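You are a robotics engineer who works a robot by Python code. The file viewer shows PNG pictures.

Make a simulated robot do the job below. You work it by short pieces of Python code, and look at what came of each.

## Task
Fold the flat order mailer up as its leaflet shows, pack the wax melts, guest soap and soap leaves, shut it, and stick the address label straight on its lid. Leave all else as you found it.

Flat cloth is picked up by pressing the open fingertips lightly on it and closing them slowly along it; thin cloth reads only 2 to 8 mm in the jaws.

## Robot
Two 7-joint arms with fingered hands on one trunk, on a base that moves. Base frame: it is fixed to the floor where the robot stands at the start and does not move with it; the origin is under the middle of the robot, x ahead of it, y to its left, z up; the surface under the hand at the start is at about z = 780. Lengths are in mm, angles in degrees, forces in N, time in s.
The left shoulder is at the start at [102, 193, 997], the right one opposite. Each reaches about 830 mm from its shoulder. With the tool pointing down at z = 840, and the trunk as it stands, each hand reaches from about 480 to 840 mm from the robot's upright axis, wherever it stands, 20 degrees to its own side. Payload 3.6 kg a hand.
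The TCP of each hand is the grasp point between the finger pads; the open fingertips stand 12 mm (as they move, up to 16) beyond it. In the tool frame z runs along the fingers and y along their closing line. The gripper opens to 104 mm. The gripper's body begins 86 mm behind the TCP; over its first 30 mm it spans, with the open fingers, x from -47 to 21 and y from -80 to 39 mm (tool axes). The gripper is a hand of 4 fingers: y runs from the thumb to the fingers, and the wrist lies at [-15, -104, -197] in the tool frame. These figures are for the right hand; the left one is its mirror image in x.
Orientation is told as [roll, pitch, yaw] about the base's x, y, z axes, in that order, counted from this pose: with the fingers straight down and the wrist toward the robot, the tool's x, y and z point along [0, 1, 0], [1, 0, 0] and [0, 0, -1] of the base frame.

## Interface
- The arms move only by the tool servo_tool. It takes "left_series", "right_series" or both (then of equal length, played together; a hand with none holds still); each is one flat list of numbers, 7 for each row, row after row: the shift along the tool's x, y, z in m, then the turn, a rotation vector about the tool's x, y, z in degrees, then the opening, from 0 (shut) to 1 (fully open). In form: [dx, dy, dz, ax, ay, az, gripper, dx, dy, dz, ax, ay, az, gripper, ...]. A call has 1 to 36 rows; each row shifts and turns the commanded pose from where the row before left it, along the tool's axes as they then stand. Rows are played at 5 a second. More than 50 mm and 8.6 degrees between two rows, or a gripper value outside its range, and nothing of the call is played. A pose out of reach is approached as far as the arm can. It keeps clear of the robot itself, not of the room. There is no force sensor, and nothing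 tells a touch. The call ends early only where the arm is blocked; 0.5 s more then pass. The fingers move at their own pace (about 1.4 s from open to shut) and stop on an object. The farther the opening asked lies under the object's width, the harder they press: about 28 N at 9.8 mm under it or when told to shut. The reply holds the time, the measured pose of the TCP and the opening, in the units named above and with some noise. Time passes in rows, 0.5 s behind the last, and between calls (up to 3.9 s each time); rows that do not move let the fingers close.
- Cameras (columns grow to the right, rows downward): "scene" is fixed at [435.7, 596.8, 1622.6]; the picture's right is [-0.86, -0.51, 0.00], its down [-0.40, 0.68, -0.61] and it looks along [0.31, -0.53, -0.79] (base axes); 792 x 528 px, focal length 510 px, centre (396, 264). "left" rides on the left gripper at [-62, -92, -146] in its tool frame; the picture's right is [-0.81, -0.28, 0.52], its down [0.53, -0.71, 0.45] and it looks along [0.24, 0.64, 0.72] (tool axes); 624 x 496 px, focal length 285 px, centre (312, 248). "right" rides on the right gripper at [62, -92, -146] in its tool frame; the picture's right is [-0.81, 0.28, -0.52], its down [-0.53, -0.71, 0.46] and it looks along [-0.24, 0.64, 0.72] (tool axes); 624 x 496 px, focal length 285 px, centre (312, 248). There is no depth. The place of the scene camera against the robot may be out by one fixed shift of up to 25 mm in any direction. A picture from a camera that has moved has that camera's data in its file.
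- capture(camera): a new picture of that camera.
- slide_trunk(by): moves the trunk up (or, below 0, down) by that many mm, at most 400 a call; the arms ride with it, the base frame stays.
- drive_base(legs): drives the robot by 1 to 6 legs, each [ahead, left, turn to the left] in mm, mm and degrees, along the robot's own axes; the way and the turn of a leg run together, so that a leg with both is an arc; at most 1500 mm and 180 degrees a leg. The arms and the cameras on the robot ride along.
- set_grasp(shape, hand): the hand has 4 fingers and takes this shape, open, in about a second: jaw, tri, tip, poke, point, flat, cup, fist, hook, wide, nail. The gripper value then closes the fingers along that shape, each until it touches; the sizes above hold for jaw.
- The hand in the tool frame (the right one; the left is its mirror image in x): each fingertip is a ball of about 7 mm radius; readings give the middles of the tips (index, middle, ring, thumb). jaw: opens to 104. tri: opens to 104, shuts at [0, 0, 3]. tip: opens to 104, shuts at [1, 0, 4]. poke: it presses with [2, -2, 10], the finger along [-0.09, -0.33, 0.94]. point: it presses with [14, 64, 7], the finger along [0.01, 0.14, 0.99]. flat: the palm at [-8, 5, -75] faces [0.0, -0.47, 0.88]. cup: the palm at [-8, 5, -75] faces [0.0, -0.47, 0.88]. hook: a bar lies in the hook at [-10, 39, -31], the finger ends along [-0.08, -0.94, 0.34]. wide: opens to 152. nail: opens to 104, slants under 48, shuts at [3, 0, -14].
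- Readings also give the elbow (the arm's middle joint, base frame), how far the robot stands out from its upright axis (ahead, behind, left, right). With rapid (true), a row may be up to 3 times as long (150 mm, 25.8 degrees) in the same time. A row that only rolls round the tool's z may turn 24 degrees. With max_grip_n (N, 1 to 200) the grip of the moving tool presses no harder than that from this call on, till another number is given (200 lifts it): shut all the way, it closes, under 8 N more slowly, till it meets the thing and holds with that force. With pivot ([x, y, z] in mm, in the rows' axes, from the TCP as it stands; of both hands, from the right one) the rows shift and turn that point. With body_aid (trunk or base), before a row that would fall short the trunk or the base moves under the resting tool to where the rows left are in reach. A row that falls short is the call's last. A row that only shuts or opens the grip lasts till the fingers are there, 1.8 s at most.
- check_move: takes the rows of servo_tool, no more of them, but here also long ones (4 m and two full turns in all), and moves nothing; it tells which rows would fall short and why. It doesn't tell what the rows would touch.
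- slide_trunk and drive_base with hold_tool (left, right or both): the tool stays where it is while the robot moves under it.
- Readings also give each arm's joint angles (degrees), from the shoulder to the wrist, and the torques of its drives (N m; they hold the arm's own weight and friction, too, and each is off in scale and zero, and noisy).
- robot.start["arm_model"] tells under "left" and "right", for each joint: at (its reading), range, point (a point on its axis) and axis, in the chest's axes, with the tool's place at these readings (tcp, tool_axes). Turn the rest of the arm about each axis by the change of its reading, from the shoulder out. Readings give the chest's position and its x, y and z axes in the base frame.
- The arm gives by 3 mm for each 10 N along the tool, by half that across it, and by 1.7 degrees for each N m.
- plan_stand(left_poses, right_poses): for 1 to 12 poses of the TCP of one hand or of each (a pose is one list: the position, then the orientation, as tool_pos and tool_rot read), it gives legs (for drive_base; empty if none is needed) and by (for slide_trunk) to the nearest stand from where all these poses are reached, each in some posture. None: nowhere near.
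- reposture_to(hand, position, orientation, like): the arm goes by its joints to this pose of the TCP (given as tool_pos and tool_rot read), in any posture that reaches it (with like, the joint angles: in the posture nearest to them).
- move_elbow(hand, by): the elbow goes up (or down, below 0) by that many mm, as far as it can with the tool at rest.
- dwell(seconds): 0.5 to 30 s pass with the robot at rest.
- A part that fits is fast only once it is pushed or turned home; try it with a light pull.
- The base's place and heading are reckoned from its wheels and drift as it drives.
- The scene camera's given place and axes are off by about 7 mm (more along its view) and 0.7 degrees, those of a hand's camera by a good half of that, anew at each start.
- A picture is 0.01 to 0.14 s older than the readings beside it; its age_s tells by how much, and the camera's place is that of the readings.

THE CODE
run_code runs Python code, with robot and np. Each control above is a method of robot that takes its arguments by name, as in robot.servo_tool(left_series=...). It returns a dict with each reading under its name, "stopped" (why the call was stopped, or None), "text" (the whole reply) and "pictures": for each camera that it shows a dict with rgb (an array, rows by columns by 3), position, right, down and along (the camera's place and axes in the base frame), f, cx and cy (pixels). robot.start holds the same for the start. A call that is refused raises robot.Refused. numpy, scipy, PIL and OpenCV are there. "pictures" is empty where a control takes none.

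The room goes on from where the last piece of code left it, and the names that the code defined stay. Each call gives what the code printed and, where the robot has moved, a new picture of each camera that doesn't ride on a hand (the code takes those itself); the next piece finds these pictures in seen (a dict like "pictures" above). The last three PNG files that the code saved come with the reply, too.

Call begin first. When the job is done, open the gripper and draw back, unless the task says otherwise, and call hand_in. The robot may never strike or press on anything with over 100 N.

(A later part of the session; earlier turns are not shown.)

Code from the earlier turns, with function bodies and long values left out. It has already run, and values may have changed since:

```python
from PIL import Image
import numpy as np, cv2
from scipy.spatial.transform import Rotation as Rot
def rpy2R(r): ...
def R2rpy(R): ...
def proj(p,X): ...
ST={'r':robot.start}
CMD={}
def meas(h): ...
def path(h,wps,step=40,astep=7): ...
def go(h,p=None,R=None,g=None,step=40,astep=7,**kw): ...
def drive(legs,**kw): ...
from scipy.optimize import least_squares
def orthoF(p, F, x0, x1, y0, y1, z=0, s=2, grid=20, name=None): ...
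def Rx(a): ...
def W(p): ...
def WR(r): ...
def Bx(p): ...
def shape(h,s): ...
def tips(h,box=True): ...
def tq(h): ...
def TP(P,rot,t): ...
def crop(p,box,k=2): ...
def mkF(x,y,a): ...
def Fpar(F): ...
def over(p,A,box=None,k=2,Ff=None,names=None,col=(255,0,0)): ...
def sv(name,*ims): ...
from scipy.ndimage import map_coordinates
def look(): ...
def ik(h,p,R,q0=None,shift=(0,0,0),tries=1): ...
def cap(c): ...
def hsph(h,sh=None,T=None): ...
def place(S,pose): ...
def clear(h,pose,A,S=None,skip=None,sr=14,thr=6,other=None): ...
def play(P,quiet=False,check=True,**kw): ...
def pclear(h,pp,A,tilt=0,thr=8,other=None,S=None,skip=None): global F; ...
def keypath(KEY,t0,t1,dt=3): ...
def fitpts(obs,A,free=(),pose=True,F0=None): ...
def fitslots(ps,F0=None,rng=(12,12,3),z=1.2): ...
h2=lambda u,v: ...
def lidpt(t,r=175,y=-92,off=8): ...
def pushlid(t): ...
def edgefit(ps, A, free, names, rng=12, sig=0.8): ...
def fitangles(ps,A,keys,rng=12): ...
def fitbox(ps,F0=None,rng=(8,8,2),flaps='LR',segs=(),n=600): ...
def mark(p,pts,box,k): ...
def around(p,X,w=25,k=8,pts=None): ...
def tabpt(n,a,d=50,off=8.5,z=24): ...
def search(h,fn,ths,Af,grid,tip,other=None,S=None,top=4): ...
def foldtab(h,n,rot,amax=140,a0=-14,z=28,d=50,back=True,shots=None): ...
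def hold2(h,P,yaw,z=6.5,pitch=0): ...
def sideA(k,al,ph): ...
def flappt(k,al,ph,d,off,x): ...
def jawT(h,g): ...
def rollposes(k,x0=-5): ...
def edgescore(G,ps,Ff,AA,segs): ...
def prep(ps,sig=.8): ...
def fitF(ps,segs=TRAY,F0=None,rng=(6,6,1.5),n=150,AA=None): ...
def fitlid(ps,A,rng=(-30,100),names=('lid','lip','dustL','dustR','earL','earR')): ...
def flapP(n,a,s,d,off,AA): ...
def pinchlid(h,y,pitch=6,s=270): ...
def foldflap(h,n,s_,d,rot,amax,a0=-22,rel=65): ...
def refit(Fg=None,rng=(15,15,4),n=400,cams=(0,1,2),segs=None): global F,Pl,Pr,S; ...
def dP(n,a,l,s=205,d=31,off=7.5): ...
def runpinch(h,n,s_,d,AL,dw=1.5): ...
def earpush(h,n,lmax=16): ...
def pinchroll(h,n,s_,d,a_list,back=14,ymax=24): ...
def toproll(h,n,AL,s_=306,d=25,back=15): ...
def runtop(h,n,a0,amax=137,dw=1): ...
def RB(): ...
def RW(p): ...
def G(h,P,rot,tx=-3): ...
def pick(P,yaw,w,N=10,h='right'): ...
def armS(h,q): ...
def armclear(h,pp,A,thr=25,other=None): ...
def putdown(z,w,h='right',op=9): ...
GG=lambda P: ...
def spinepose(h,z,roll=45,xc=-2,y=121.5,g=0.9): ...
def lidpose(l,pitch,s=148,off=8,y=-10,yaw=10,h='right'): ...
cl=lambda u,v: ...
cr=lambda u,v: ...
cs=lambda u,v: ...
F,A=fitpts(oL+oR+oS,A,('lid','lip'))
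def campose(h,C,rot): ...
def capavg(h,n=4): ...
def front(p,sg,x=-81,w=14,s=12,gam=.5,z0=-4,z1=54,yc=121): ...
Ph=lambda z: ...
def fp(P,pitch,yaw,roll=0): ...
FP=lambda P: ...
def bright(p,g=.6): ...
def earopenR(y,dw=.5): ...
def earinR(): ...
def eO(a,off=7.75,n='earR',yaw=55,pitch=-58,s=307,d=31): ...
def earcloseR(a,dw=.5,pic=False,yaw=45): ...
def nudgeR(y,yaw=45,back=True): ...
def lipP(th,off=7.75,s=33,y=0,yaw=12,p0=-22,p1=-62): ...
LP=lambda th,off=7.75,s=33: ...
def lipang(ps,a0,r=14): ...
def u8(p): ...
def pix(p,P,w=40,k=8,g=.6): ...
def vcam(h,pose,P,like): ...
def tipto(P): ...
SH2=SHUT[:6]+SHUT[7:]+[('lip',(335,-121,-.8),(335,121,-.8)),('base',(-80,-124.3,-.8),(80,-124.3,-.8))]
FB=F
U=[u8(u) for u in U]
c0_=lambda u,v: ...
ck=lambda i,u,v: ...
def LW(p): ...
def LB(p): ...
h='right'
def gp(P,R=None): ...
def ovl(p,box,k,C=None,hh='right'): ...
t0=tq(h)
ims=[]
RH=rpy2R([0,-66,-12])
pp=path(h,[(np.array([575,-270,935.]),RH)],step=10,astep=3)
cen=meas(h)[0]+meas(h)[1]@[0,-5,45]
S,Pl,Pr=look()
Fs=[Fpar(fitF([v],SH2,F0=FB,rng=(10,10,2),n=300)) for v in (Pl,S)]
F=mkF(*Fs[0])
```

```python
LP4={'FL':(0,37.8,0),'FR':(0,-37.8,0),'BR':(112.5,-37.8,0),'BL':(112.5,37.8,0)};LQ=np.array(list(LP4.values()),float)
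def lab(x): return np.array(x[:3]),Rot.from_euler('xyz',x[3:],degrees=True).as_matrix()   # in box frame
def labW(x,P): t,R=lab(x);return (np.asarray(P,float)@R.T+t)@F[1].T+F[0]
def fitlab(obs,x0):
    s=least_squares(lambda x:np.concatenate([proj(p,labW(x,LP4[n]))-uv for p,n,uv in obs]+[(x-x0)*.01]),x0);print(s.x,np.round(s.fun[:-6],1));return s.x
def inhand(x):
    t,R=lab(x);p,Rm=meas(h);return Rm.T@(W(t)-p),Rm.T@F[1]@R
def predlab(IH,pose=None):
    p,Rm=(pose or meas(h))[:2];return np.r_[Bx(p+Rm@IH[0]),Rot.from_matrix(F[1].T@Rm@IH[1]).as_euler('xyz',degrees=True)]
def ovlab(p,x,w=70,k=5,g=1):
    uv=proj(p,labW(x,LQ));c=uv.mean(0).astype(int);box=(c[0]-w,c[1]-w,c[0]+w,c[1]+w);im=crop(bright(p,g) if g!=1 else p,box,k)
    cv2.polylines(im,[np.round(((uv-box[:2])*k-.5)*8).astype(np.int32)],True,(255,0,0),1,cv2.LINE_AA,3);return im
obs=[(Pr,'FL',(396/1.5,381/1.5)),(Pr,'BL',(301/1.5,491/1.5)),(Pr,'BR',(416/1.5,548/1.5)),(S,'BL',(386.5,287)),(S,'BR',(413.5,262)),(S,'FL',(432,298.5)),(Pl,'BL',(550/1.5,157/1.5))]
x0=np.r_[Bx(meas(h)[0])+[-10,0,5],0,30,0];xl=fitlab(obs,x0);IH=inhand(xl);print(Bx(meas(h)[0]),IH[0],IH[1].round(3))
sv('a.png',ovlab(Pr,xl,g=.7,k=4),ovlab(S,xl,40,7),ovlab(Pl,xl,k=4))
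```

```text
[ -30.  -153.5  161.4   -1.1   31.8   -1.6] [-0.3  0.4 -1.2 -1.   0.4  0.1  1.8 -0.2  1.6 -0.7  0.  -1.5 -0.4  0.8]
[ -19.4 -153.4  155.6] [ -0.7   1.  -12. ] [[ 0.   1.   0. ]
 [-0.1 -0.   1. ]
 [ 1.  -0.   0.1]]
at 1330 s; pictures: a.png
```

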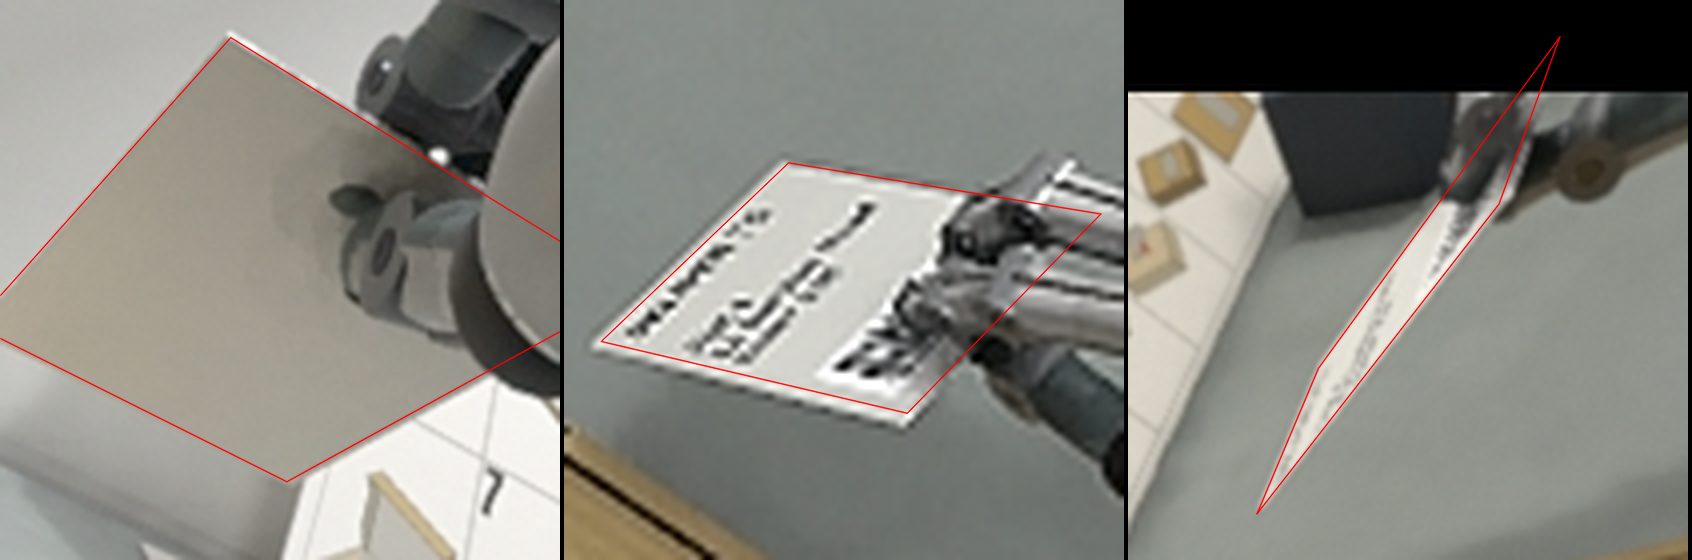

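```python
im=crop(U[1],(220,195,305,275),10);Image.fromarray(im).save('a.png')
def handfor(xt,IH):
    t,R=lab(xt);Rm=F[1]@R@IH[1].T;return W(t)-Rm@IH[0],Rm
def target(slope,gap,xf=55.5,y=-20,yaw=0,roll=0):
    R=Rot.from_euler('xyz',[roll,slope,yaw],degrees=True).as_matrix();return np.r_[np.array([xf,y,49.3+gap])-R@[112.5,0,0],roll,slope,yaw]
SRt=hsph(h,'tri');SLp=hsph('left','poke',[[-1.8,-1,3],[8.8,-4.2,-47.3],[25.4,-7.1,-55.4],[-5.7,-3.6,-41.6]])
for sl in (25,20,17,15):
    P=handfor(target(sl,0),IH);print(sl,Bx(P[0]),R2rpy(F[1].T@P[1]),clear(h,P,A,S=SRt,thr=15),'%d/%d'%ik(h,*P)[1:],armclear(h,[P],A))
QRt=place(SRt,handfor(target(18,0),IH))
for rot in ([0,0,-60],[0,-12,-65],[0,-15,-50]):
    P=TP([44,-20,62],rot,[-1.8,-1,3]);print(rot,clear('left',P,A,S=SLp,thr=40,other=QRt),'%d/%d'%ik('left',*P)[1:],[vcam('left',P,q,Pl)[0] for q in ([55,18,49],[55,-58,49],[-52,18,83],[-82,-112,49],[81,-112,49])])
```

```text
25 [-35.3 -19.6  92.3] [  2.8 -72.8  -4.6] {} 0/39 ({}, 39)
20 [-38.7 -19.6  84.3] [  4.7 -77.7  -6.4] {'front': 13, 'lid': 12, 'lip': 12} 0/36 ({}, 36)
17 [-40.4 -19.6  79.3] [  6.7 -80.7  -8.5] {'front': 6, 'lid': 5, 'lip': 5} 0/36 ({}, 36)
15 [-41.4 -19.6  75.9] [  9.1 -82.7 -10.8] {'front': 1, 'lid': 0, 'lip': 0} 0/39 ({}, 39)
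[0, 0, -60] {'back': 30, 'lid': 6, 'other': 39} 0/29 [array([312., 366.]), array([328., 263.]), array([501., 386.]), array([537., 165.]), array([312., 211.])]
[0, -12, -65] {'back': 30, 'lid': 6, 'other': 39} 0/36 [array([312., 370.]), array([331., 272.]), array([494., 341.]), array([521., 165.]), array([317., 230.])]
[0, -15, -50] {'back': 30, 'lid': 6, 'other': 28} 0/42 [array([301., 363.]), array([343., 270.]), array([457., 402.]), array([582., 191.]), array([343., 222.])]
at 1330 s; pictures: a.png
```

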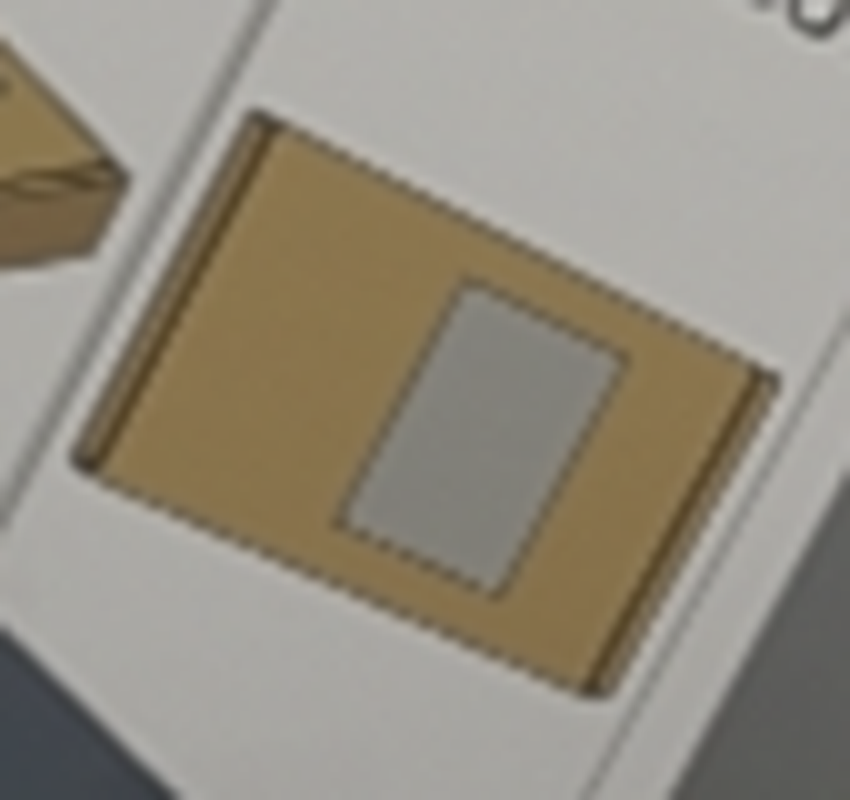

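```python
Hm=cv2.getPerspectiveTransform(np.float32([[251,108],[780,378],[608,701],[73,460]]),np.float32([[81,124.3],[81,-124.3],[-83,-124.3],[-83,124.3]]))
print(cv2.perspectiveTransform(np.float32([[[464,278],[628,357],[500,599],[334,522]]]),Hm)[0])
shape('left','poke');ST['r']=robot.dwell(seconds=.7);tpL=np.array(ST['r']['left_fingertips'][0]);print(tpL)
RL=[0,-10,-64]
go('left',*TP([50,70,125],RL,tpL),step=25,quiet=True)
P1=handfor(target(26,35,y=-70),IH);P2=handfor(target(20,15),IH)
pp=path(h,[P1,P2],step=10,astep=2.5);print(pclear(h,pp,A,S=SRt,thr=20,other=place(hsph('left'),meas('left'))),armclear(h,pp,A));play({h:pp});robot.dwell(seconds=.5)
Pl=u8(capavg('left',3));Pr=u8(capavg(h,3));S=u8(capavg('scene',2));xl=predlab(IH);print(xl)
sv('a.png',over(Pl,A,(200,60,624,460),2.2,names=['lid','spL','spR']),ovlab(Pl,xl,90,5));sv('b.png',ovlab(Pr,xl,g=.7,k=5),ovlab(S,xl,50,7))
```

```text
[[ 57.8  17.1]
 [ 59.1 -60.3]
 [-61.3 -60.1]
 [-60.9  18.4]]
[-2.5 -1.   1.7]
{} ({}, 23)
right pos [612.9 272.6 880.6] rot [  4.6 -77.6 -15.1] w 0.0 err [-1.9 -0.7  1.3] aerr [0.  0.1 0.1] q [  94.5   25.8 -107.9  101.7  -56.9  -99.6  110.7]
[-52.  -21.  104.1   0.   20.1   0.1]
at 1338 s; pictures: scene, a.png, b.png
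```

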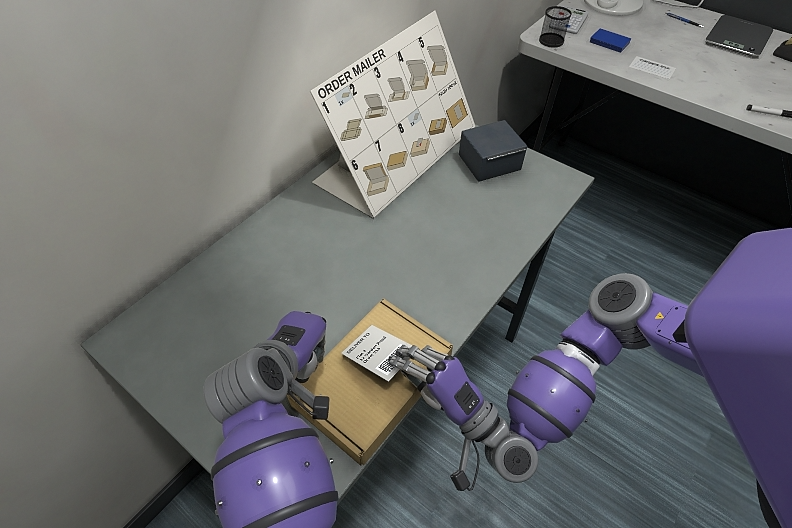

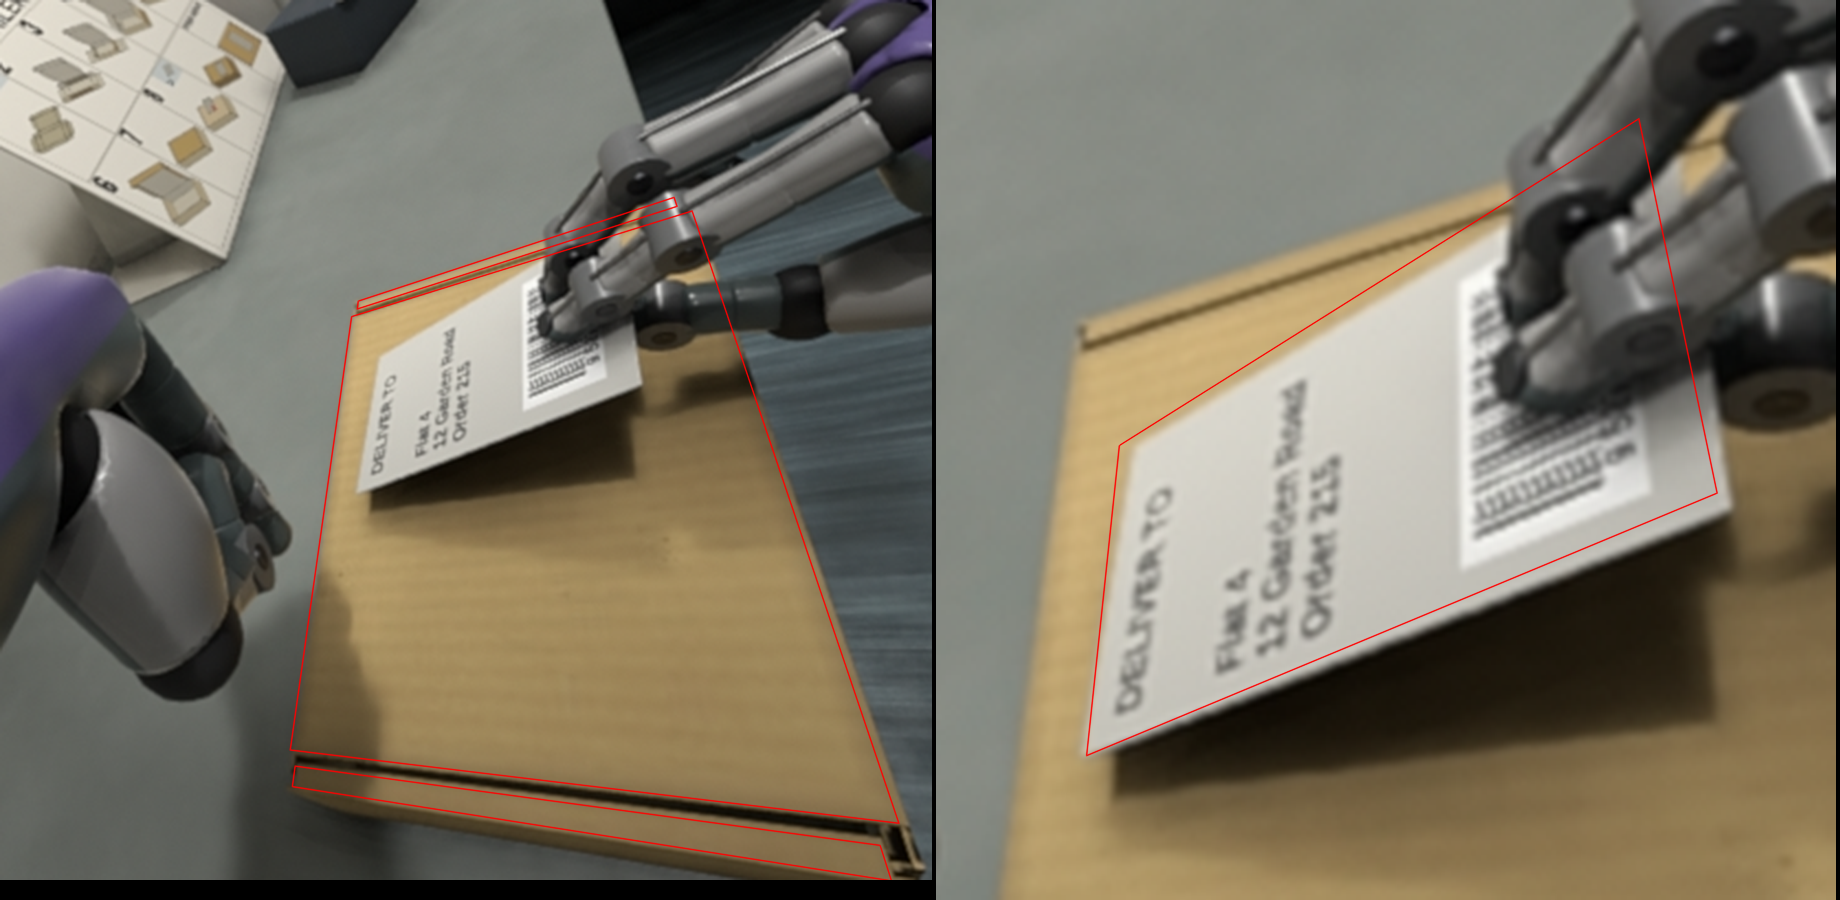

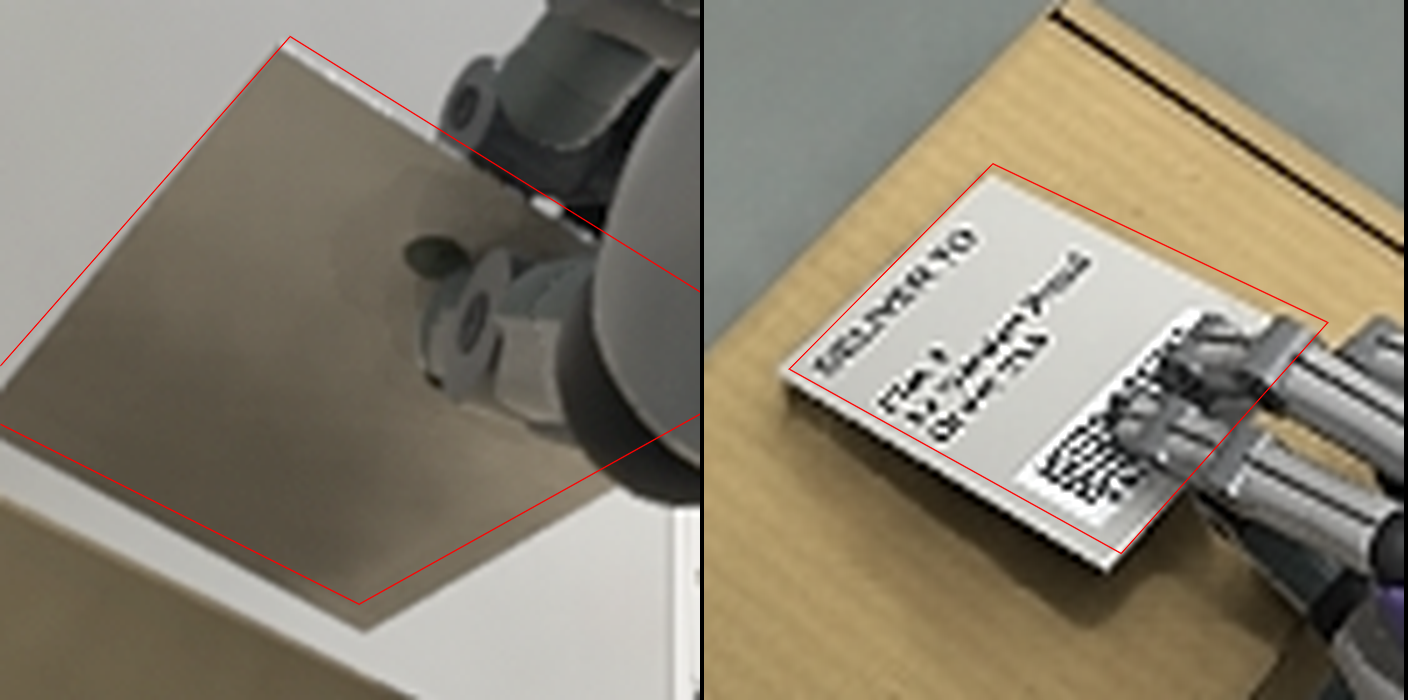

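```python
def edgepts(p,a,b,n,r=4,sign=None,ch=None):
    X=np.linspace(a,b,n);uv=proj(p,X);d=uv[-1]-uv[0];nn=np.array([d[1],-d[0]])/np.linalg.norm(d)
    g=np.asarray(p['rgb'],np.float32);g=np.log(g+10);ts=np.arange(-r,r+.01,.25);out=[];dd=d/np.linalg.norm(d)
    for Xi,u in zip(X,uv):
        if not(6<u[0]<g.shape[1]-6 and 6<u[1]<g.shape[0]-6): continue
        pr=np.zeros((len(ts),3))
        for o in (-1,0,1):
            q=u+dd*o+ts[:,None]*nn-.5;pr+=np.stack([map_coordinates(g[...,c],q.T[::-1],order=1) for c in range(3)],1)/3
        gr=np.linalg.norm(pr[4:]-pr[:-4],axis=1) if ch is None else np.abs((pr[4:]-pr[:-4])@ch);i=gr.argmax()
        if gr[i]<.06 or i in (0,len(gr)-1): continue
        w=np.clip(gr-.6*gr[i],0,None)*(np.abs(np.arange(len(gr))-i)<=4);t=(w*ts[2:-2]).sum()/w.sum()
        out.append((Xi,u+t*nn,nn))
    return out
BOXE={'left':[((81,-110,49),(81,110,49)),((-83,-110,49),(-83,110,49)),((-75,-124.3,48.5),(75,-124.3,48.5))],
      'scene':[((81,-110,49),(81,20,49)),((-75,-124.3,48.5),(75,-124.3,48.5)),((-83,20,49),(-83,110,49))]}
def fitbox2(p,E,F0,it=3):
    x=Fpar(F0)
    for k in range(it):
        Ff=mkF(*x);ob=[o for a,b in E for o in edgepts(p,Ff[0]+Ff[1]@a,Ff[0]+Ff[1]@b,30,r=3.5-k*.6)]
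        L=np.array([Ff[1].T@(o[0]-Ff[0]) for o in ob]);U_=np.array([o[1] for o in ob]);N=np.array([o[2] for o in ob])
        def f(x): G=mkF(*x);return ((proj(p,L@G[1].T+G[0])-U_)*N).sum(1)
        s=least_squares(f,x,loss='cauchy',f_scale=.4);x=s.x
    print('box',x,np.median(np.abs(s.fun)).round(2),len(ob));return mkF(*x)
def fitlab2(views,x,flat=False,it=4,r0=5):
    x=np.array(x,float)
    for k in range(it):
        D=[]
        for p,Ff,edges,wt in views:
            t,R=lab(x);w=lambda P:(np.asarray(P,float)@R.T+t)@Ff[1].T+Ff[0]
            ob=[o for a,b in edges for o in edgepts(p,w(a),w(b),16,r=max(2,r0-k),ch=None if p['rgb'].shape[1]==624 and wt<1 else np.array([0,0,1.]))]
            L=np.array([R.T@(Ff[1].T@(o[0]-Ff[0])-t) for o in ob]);D.append((p,Ff,L,np.array([o[1] for o in ob]),np.array([o[2] for o in ob]),wt))
        xk=x.copy()
        def f(x):
            t,R=lab(x);return np.concatenate([wt*((proj(p,(L@R.T+t)@Ff[1].T+Ff[0])-U_)*N).sum(1) for p,Ff,L,U_,N,wt in D]+[(x-xk)*.02]+([(x[2:5]-[49.3,0,0])*20] if flat else []))
        s=least_squares(f,x,loss='soft_l1' if flat else 'cauchy',f_scale=.5);x=s.x
    t,R=lab(x);print('lab',x,'far',t+R@[112.5,0,0],'med',np.median(np.abs(s.fun)).round(2),len(s.fun));return x
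eL=((3,37.8,0),(110,37.8,0));eB=((112.5,-35,0),(112.5,35,0));eR=((40,-37.8,0),(110,-37.8,0));eF=((0,20,0),(0,36,0))
F=fitbox2(Pl,BOXE['left'],F);FS=fitbox2(S,BOXE['scene'],F)
x1=xl+[-1.5,1.5,-1,0,1.5,0]
xa=fitlab2([(Pl,F,[eL,eB,eR,eF],1)],x1)
xb=fitlab2([(Pl,F,[eL,eB,eR,eF],1),(S,FS,[eL,eB,eR,eF],1)],x1)
xc=fitlab2([(Pl,F,[eL,eB,eR,eF],1),(S,FS,[eL,eB,eR,eF],1),(Pr,F,[eL,eB,eR,eF],.3)],x1)
sv('a.png',ovlab(Pl,xb,90,5),over(Pl,A,(200,60,624,460),2.2,names=['lid','spL','spR']))
```

```text
box [656.5 288.2  -8.7] 0.08 52
box [656.8 289.2  -9.2] 0.3 89
lab [-55.5 -12.9 110.4   1.6  20.8  -2.2] far [ 49.6 -16.9  70.5] med 0.07 70
lab [-54.5 -17.6 105.    0.8  19.6  -1.1] far [ 51.4 -19.6  67.2] med 0.18 128
lab [-53.8 -20.3 101.8   0.4  18.8  -0.1] far [ 52.7 -20.5  65.5] med 0.18 148
at 1338 s; pictures: a.png
```

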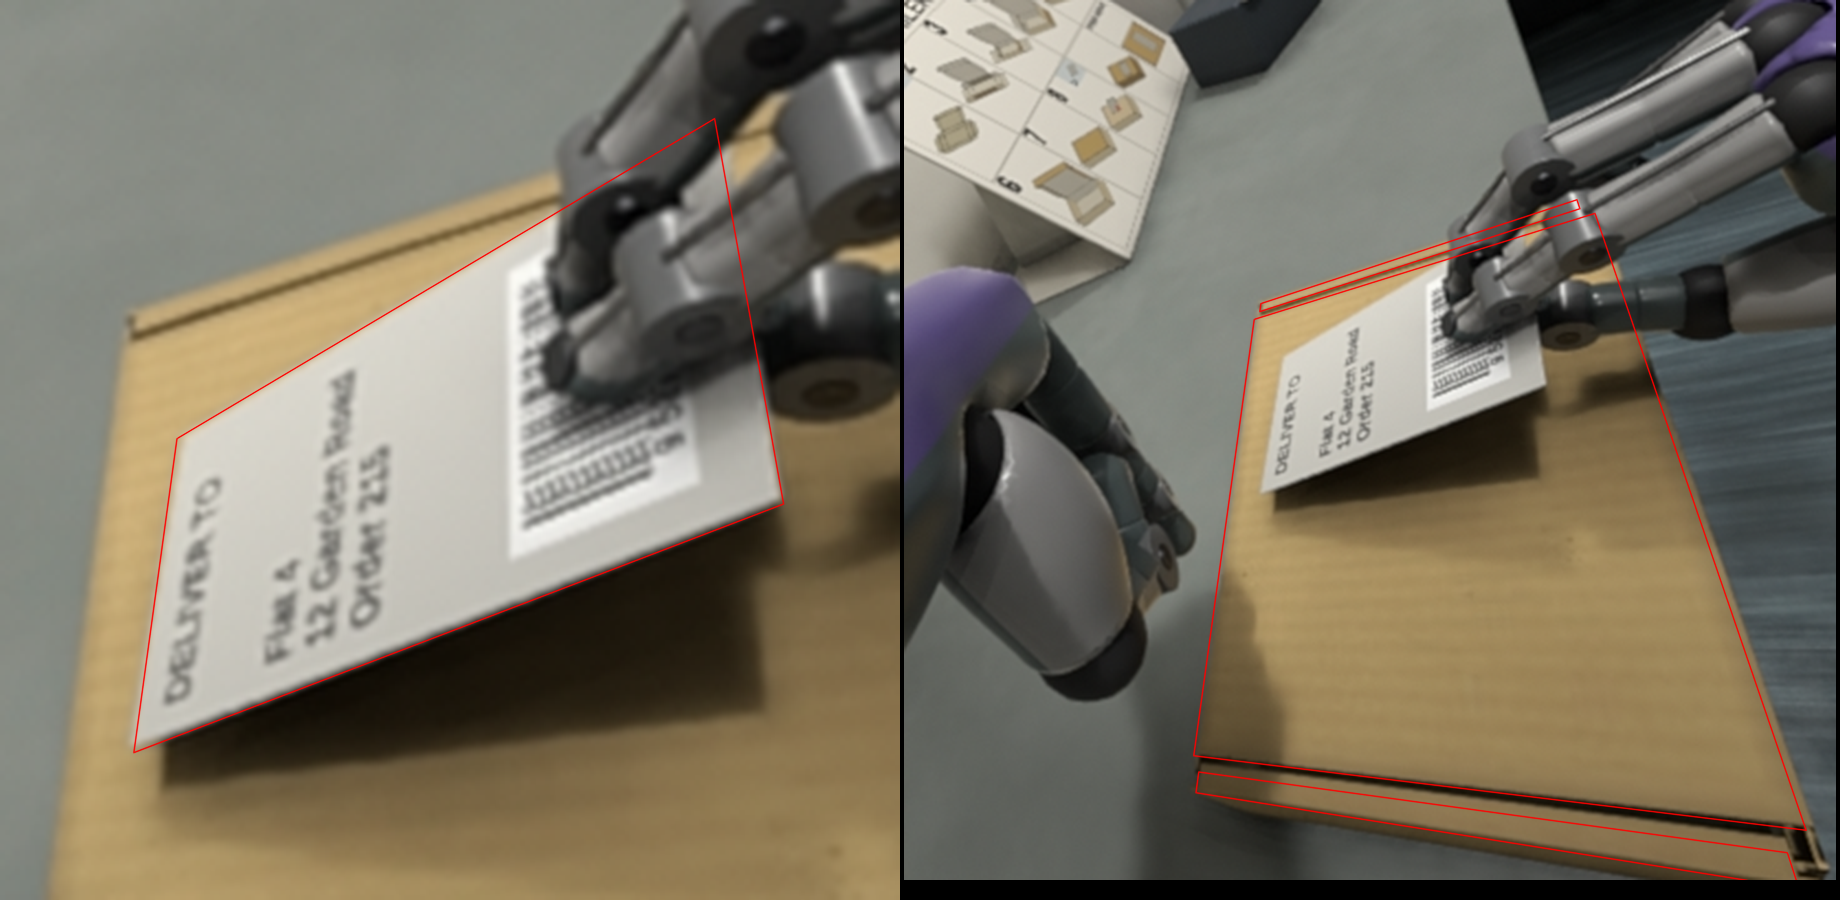

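```python
V1_,F1_=Pl,F
P=TP([75,-10,125],[0,5,-32],tpL);print(ik('left',*P)[1:],clear('left',P,A,thr=40,other=place(SRt,meas(h))),vcam('left',P,[0,-20,85],Pl))
go('left',P[0]+F[1]@[0,40,15],P[1],step=20,quiet=True);go('left',*P,step=20,quiet=True);robot.dwell(seconds=.5)
V2_=u8(capavg('left',3));S=u8(capavg('scene',2))
sv('a.png',over(V2_,A,None,1.6,names=['lid','spL','spR']),ovlab(V2_,xc,110,3.6))
```

```text
(np.float64(0.004094854698317747), np.float64(24.826917046180796)) {} (array([448., 363.]), array([-25. , -20.8, 291.6]))
at 1341 s; pictures: scene, a.png
```

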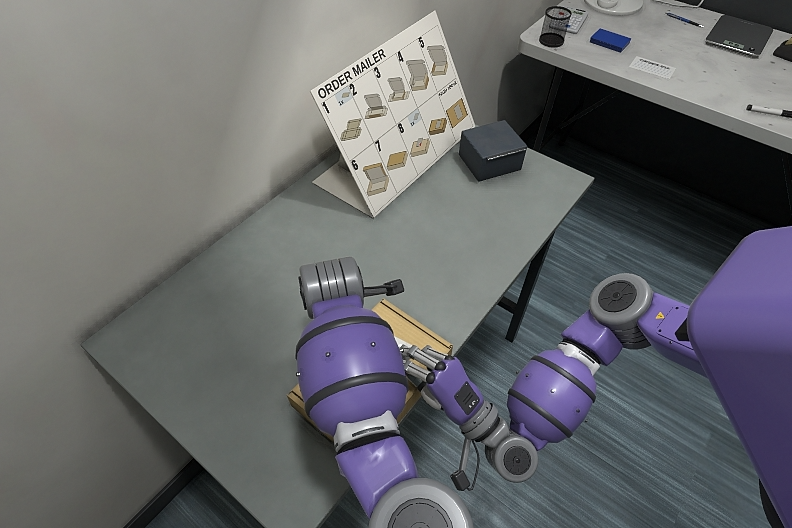

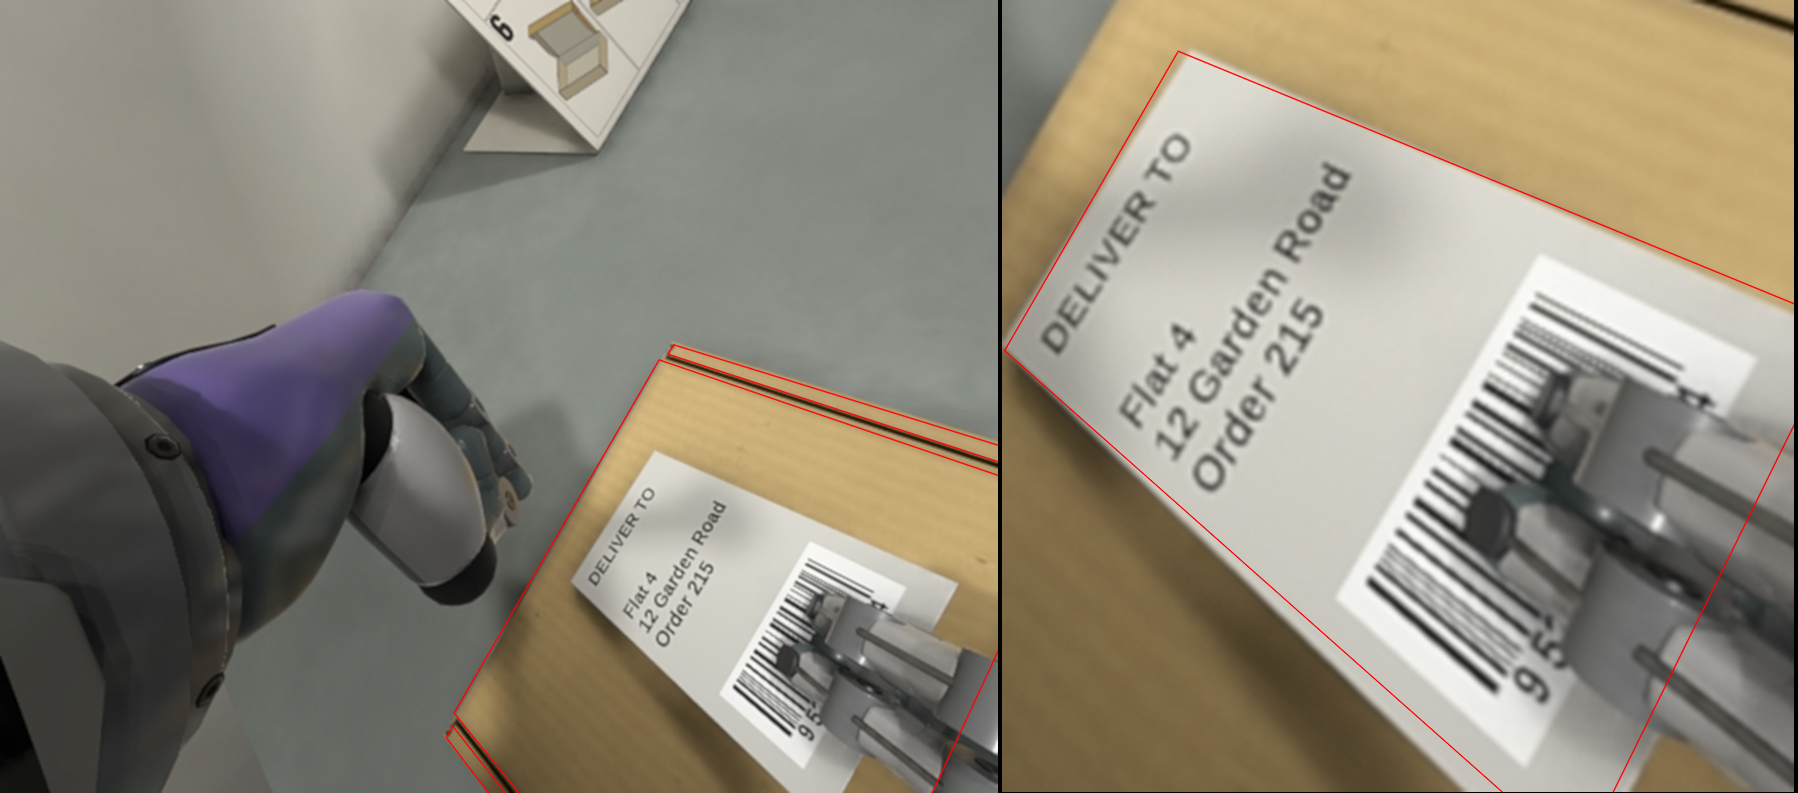

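```python
SZ=np.array([112.5,75.6,1.])
def fitlab3(views,x,size=False,flat=False,it=4,r0=5):
    global SZ,LQ
    x=np.r_[x,SZ[:2]]
    for k in range(it):
        D=[]
        for p,Ff,edges in views:
            t,R=lab(x[:6]);sz=np.r_[x[6:],1];w=lambda P:((np.asarray(P,float)*sz)@R.T+t)@Ff[1].T+Ff[0]
            ob=[o for a,b in edges for o in edgepts(p,w(a),w(b),16,r=max(2,r0-k),ch=np.array([0,0,1.]))]
            L=np.array([R.T@(Ff[1].T@(o[0]-Ff[0])-t)/sz for o in ob]);D.append((p,Ff,L,np.array([o[1] for o in ob]),np.array([o[2] for o in ob])))
        xk=x.copy()
        def f(x):
            t,R=lab(x[:6]);sz=np.r_[x[6:],1]
            return np.concatenate([((proj(p,((L*sz)@R.T+t)@Ff[1].T+Ff[0])-U_)*N).sum(1) for p,Ff,L,U_,N in D]+[(x-xk)*.02]+([] if size else [(x[6:]-SZ[:2])*30])+([(x[2:5]-[49.3,0,0])*30] if flat else []))
        s=least_squares(f,x,loss='soft_l1',f_scale=.3);x=s.x
    t,R=lab(x[:6]);print('lab',x,'far',t+R@[x[6],0,0],'mid',t+R@[x[6]/2,0,0],'med',np.median(np.abs(s.fun)).round(2),len(s.fun))
    if size: SZ=np.r_[x[6:],1];LQ=np.array([(0,.5,0),(0,-.5,0),(1,-.5,0),(1,.5,0)])*SZ
    return x[:6]
nL=((.03,.5,0),(.97,.5,0));nB=((1,-.45,0),(1,.45,0));nR=((.35,-.5,0),(.97,-.5,0));nRf=((.03,-.5,0),(.97,-.5,0));nFl=((0,.27,0),(0,.47,0));nFr=((0,-.47,0),(0,-.36,0))
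F2_=fitbox2(V2_,[((81,-110,49),(81,110,49)),((-50,-124.3,48.5),(75,-124.3,48.5)),((30,124.3,48.5),(75,124.3,48.5))],F)
xd=fitlab3([(V1_,F1_,[nL,nB,nR,nFl]),(V2_,F2_,[nL,nB,nRf,nFr])],xb,size=True,r0=6,it=5)
xe=fitlab3([(V2_,F2_,[nL,nB,nRf,nFr])],xd);xf=fitlab3([(V1_,F1_,[nL,nB,nR,nFl])],xd)
F=F2_;sv('a.png',ovlab(V2_,xd,130,3.4),orthoF(V2_,F,-70,110,-140,60,z=66,s=4.4,grid=20))
```

```text
box [653.6 288.2  -8.6] 0.06 75
lab [-54.1 -19.5 102.8   1.6  18.6  -0.1 114.8  76.7] far [ 54.7 -19.7  66.1] mid [  0.3 -19.6  84.4] med 0.2 100
lab [-52.4 -17.3 106.3   1.6  20.5  -2.  114.8  76.7] far [ 55.1 -21.1  66.1] mid [  1.4 -19.2  86.2] med 0.03 72
lab [-55.5 -15.6 107.7   1.3  20.9  -2.4 114.8  76.7] far [ 51.7 -20.   66.6] mid [ -1.9 -17.8  87.2] med 0.07 74
at 1341 s; pictures: a.png
```

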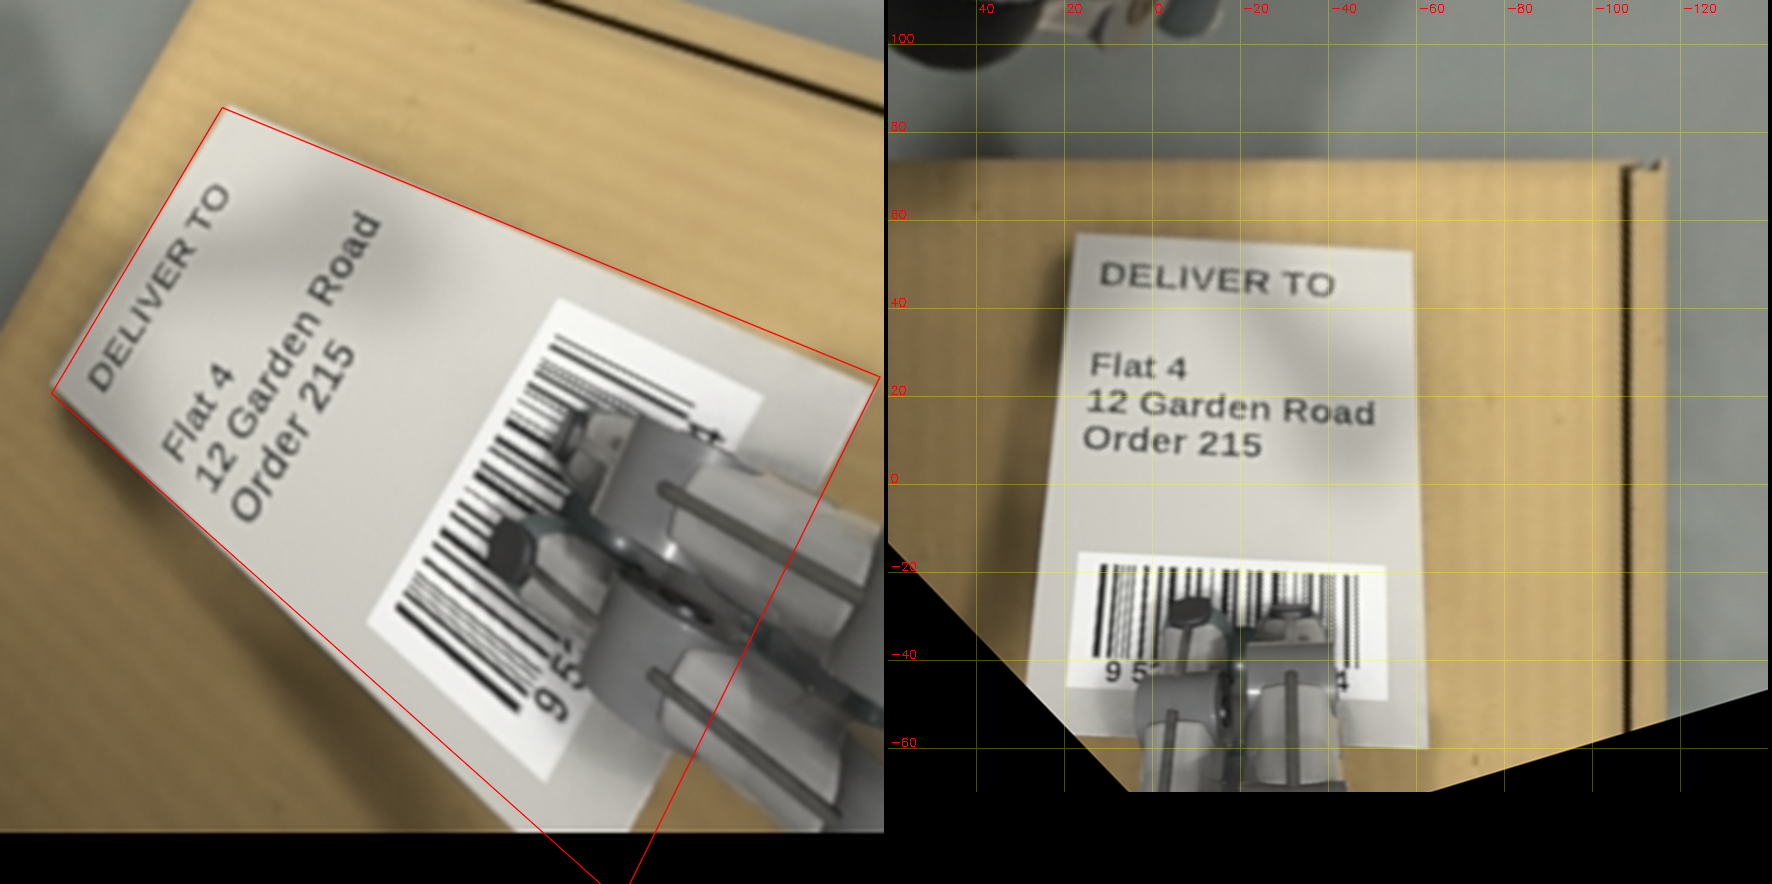

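```python
def target(slope,gap,xf=56.5,y=-20.5,yaw=0,roll=0):
    R=Rot.from_euler('xyz',[roll,slope,yaw],degrees=True).as_matrix();return np.r_[np.array([xf,y,49.3+gap])-R@[SZ[0],0,0],roll,slope,yaw]
def inhandC(x):   # relative to the commanded pose, so that arm offsets cancel
    t,R=lab(x);p,Rm=CMD[h][:2];return Rm.T@(W(t)-p),Rm.T@F[1]@R
IH=inhandC(xe);xt=target(19.5,8);P=handfor(xt,IH);print(clear(h,handfor(target(19.5,0),IH),A,S=SRt,thr=15))
go(h,*P,step=3,astep=1,quiet=True);robot.dwell(seconds=.6)
E2=[((81,-110,49),(81,110,49)),((-50,-124.3,48.5),(75,-124.3,48.5)),((30,124.3,48.5),(75,124.3,48.5))]
def measlab(x0,flat=False):
    v=u8(capavg('left',3));G=fitbox2(v,E2,F);x=fitlab3([(v,G,[nL,nB,nRf,nFr])],x0,flat=flat);return v,G,x
v,G_,xe=measlab(xt);Pr=u8(capavg(h,2))
sv('a.png',orthoF(v,G_,-70,110,-140,60,z=57,s=4.4,grid=20),crop(bright(Pr,.7),(150,220,400,440),3.6))
```

```text
{'front': 8, 'lid': 7, 'lip': 7}
box [653.2 288.7  -8.6] 0.1 74
lab [-51.6 -20.8  95.8   0.1  19.8   0.1 114.8  76.7] far [ 56.5 -20.7  56.9] mid [  2.5 -20.8  76.3] med 0.03 73
at 1343 s; pictures: scene, a.png
```

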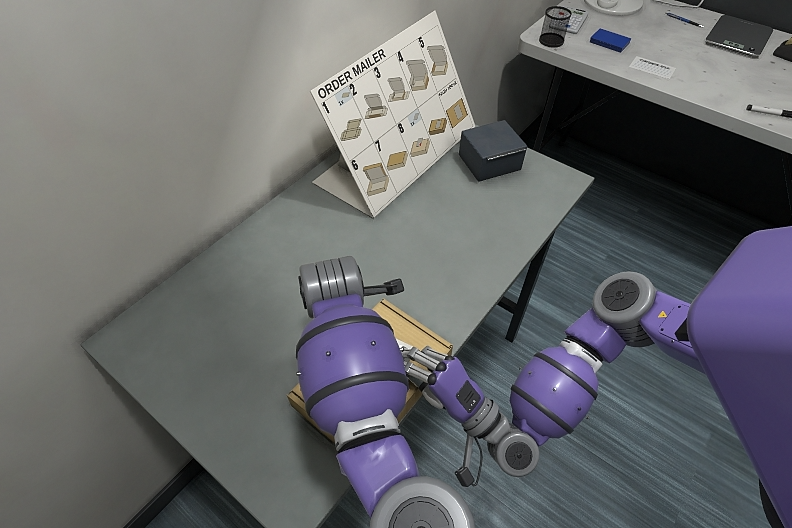

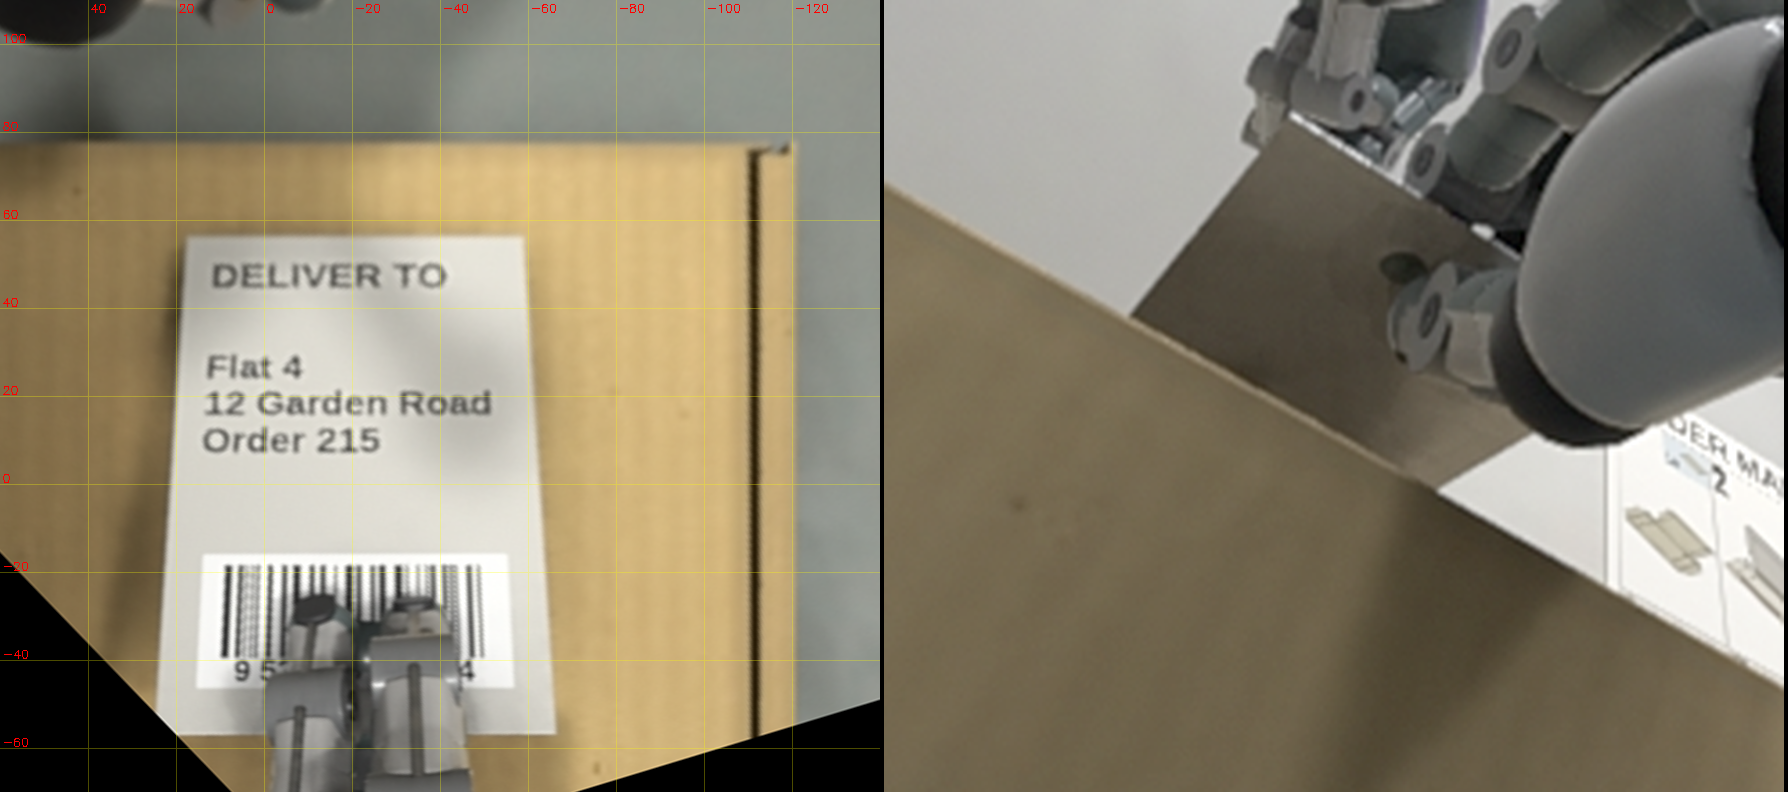

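```python
go(h,CMD[h][0]-[0,0,8.5],step=1.5,quiet=True);robot.dwell(seconds=.6)
v,G_,xe=measlab(target(19.3,0));print(tips(h))
for rot in ([0,5,-32],[0,0,-45]):
    P=TP([48,-20.5,59],rot,tpL);print(rot,ik('left',*P)[1:],clear('left',P,A,thr=40,other=place(hsph(h),meas(h))))
Pr=u8(capavg(h,2))
sv('a.png',orthoF(v,G_,-70,110,-140,60,z=49.3,s=4.4,grid=20),crop(bright(Pr,.7),(150,220,400,440),3.6))
```

```text
box [653.2 288.7  -8.6] 0.11 74
lab [-51.8 -20.8  86.8   0.2  18.1   0.1 114.8  76.7] far [ 57.3 -20.7  51.1] mid [  2.8 -20.7  68.9] med 0.03 73
[[ -31.8  -16.    82.9]
 [ -32.5  -33.9   82.7]
 [-100.8  -51.1   88.7]
 [ -35.4  -25.2   73.1]]
[0, 5, -32] (np.float64(0.0008934298532050708), np.float64(30.30073132140962)) {'back': 24, 'lid': 1, 'other': 30}
[0, 0, -45] (np.float64(0.000595518242464679), np.float64(33.19629633653159)) {'back': 24, 'lid': 1, 'other': 33}
at 1345 s; pictures: scene, a.png
```

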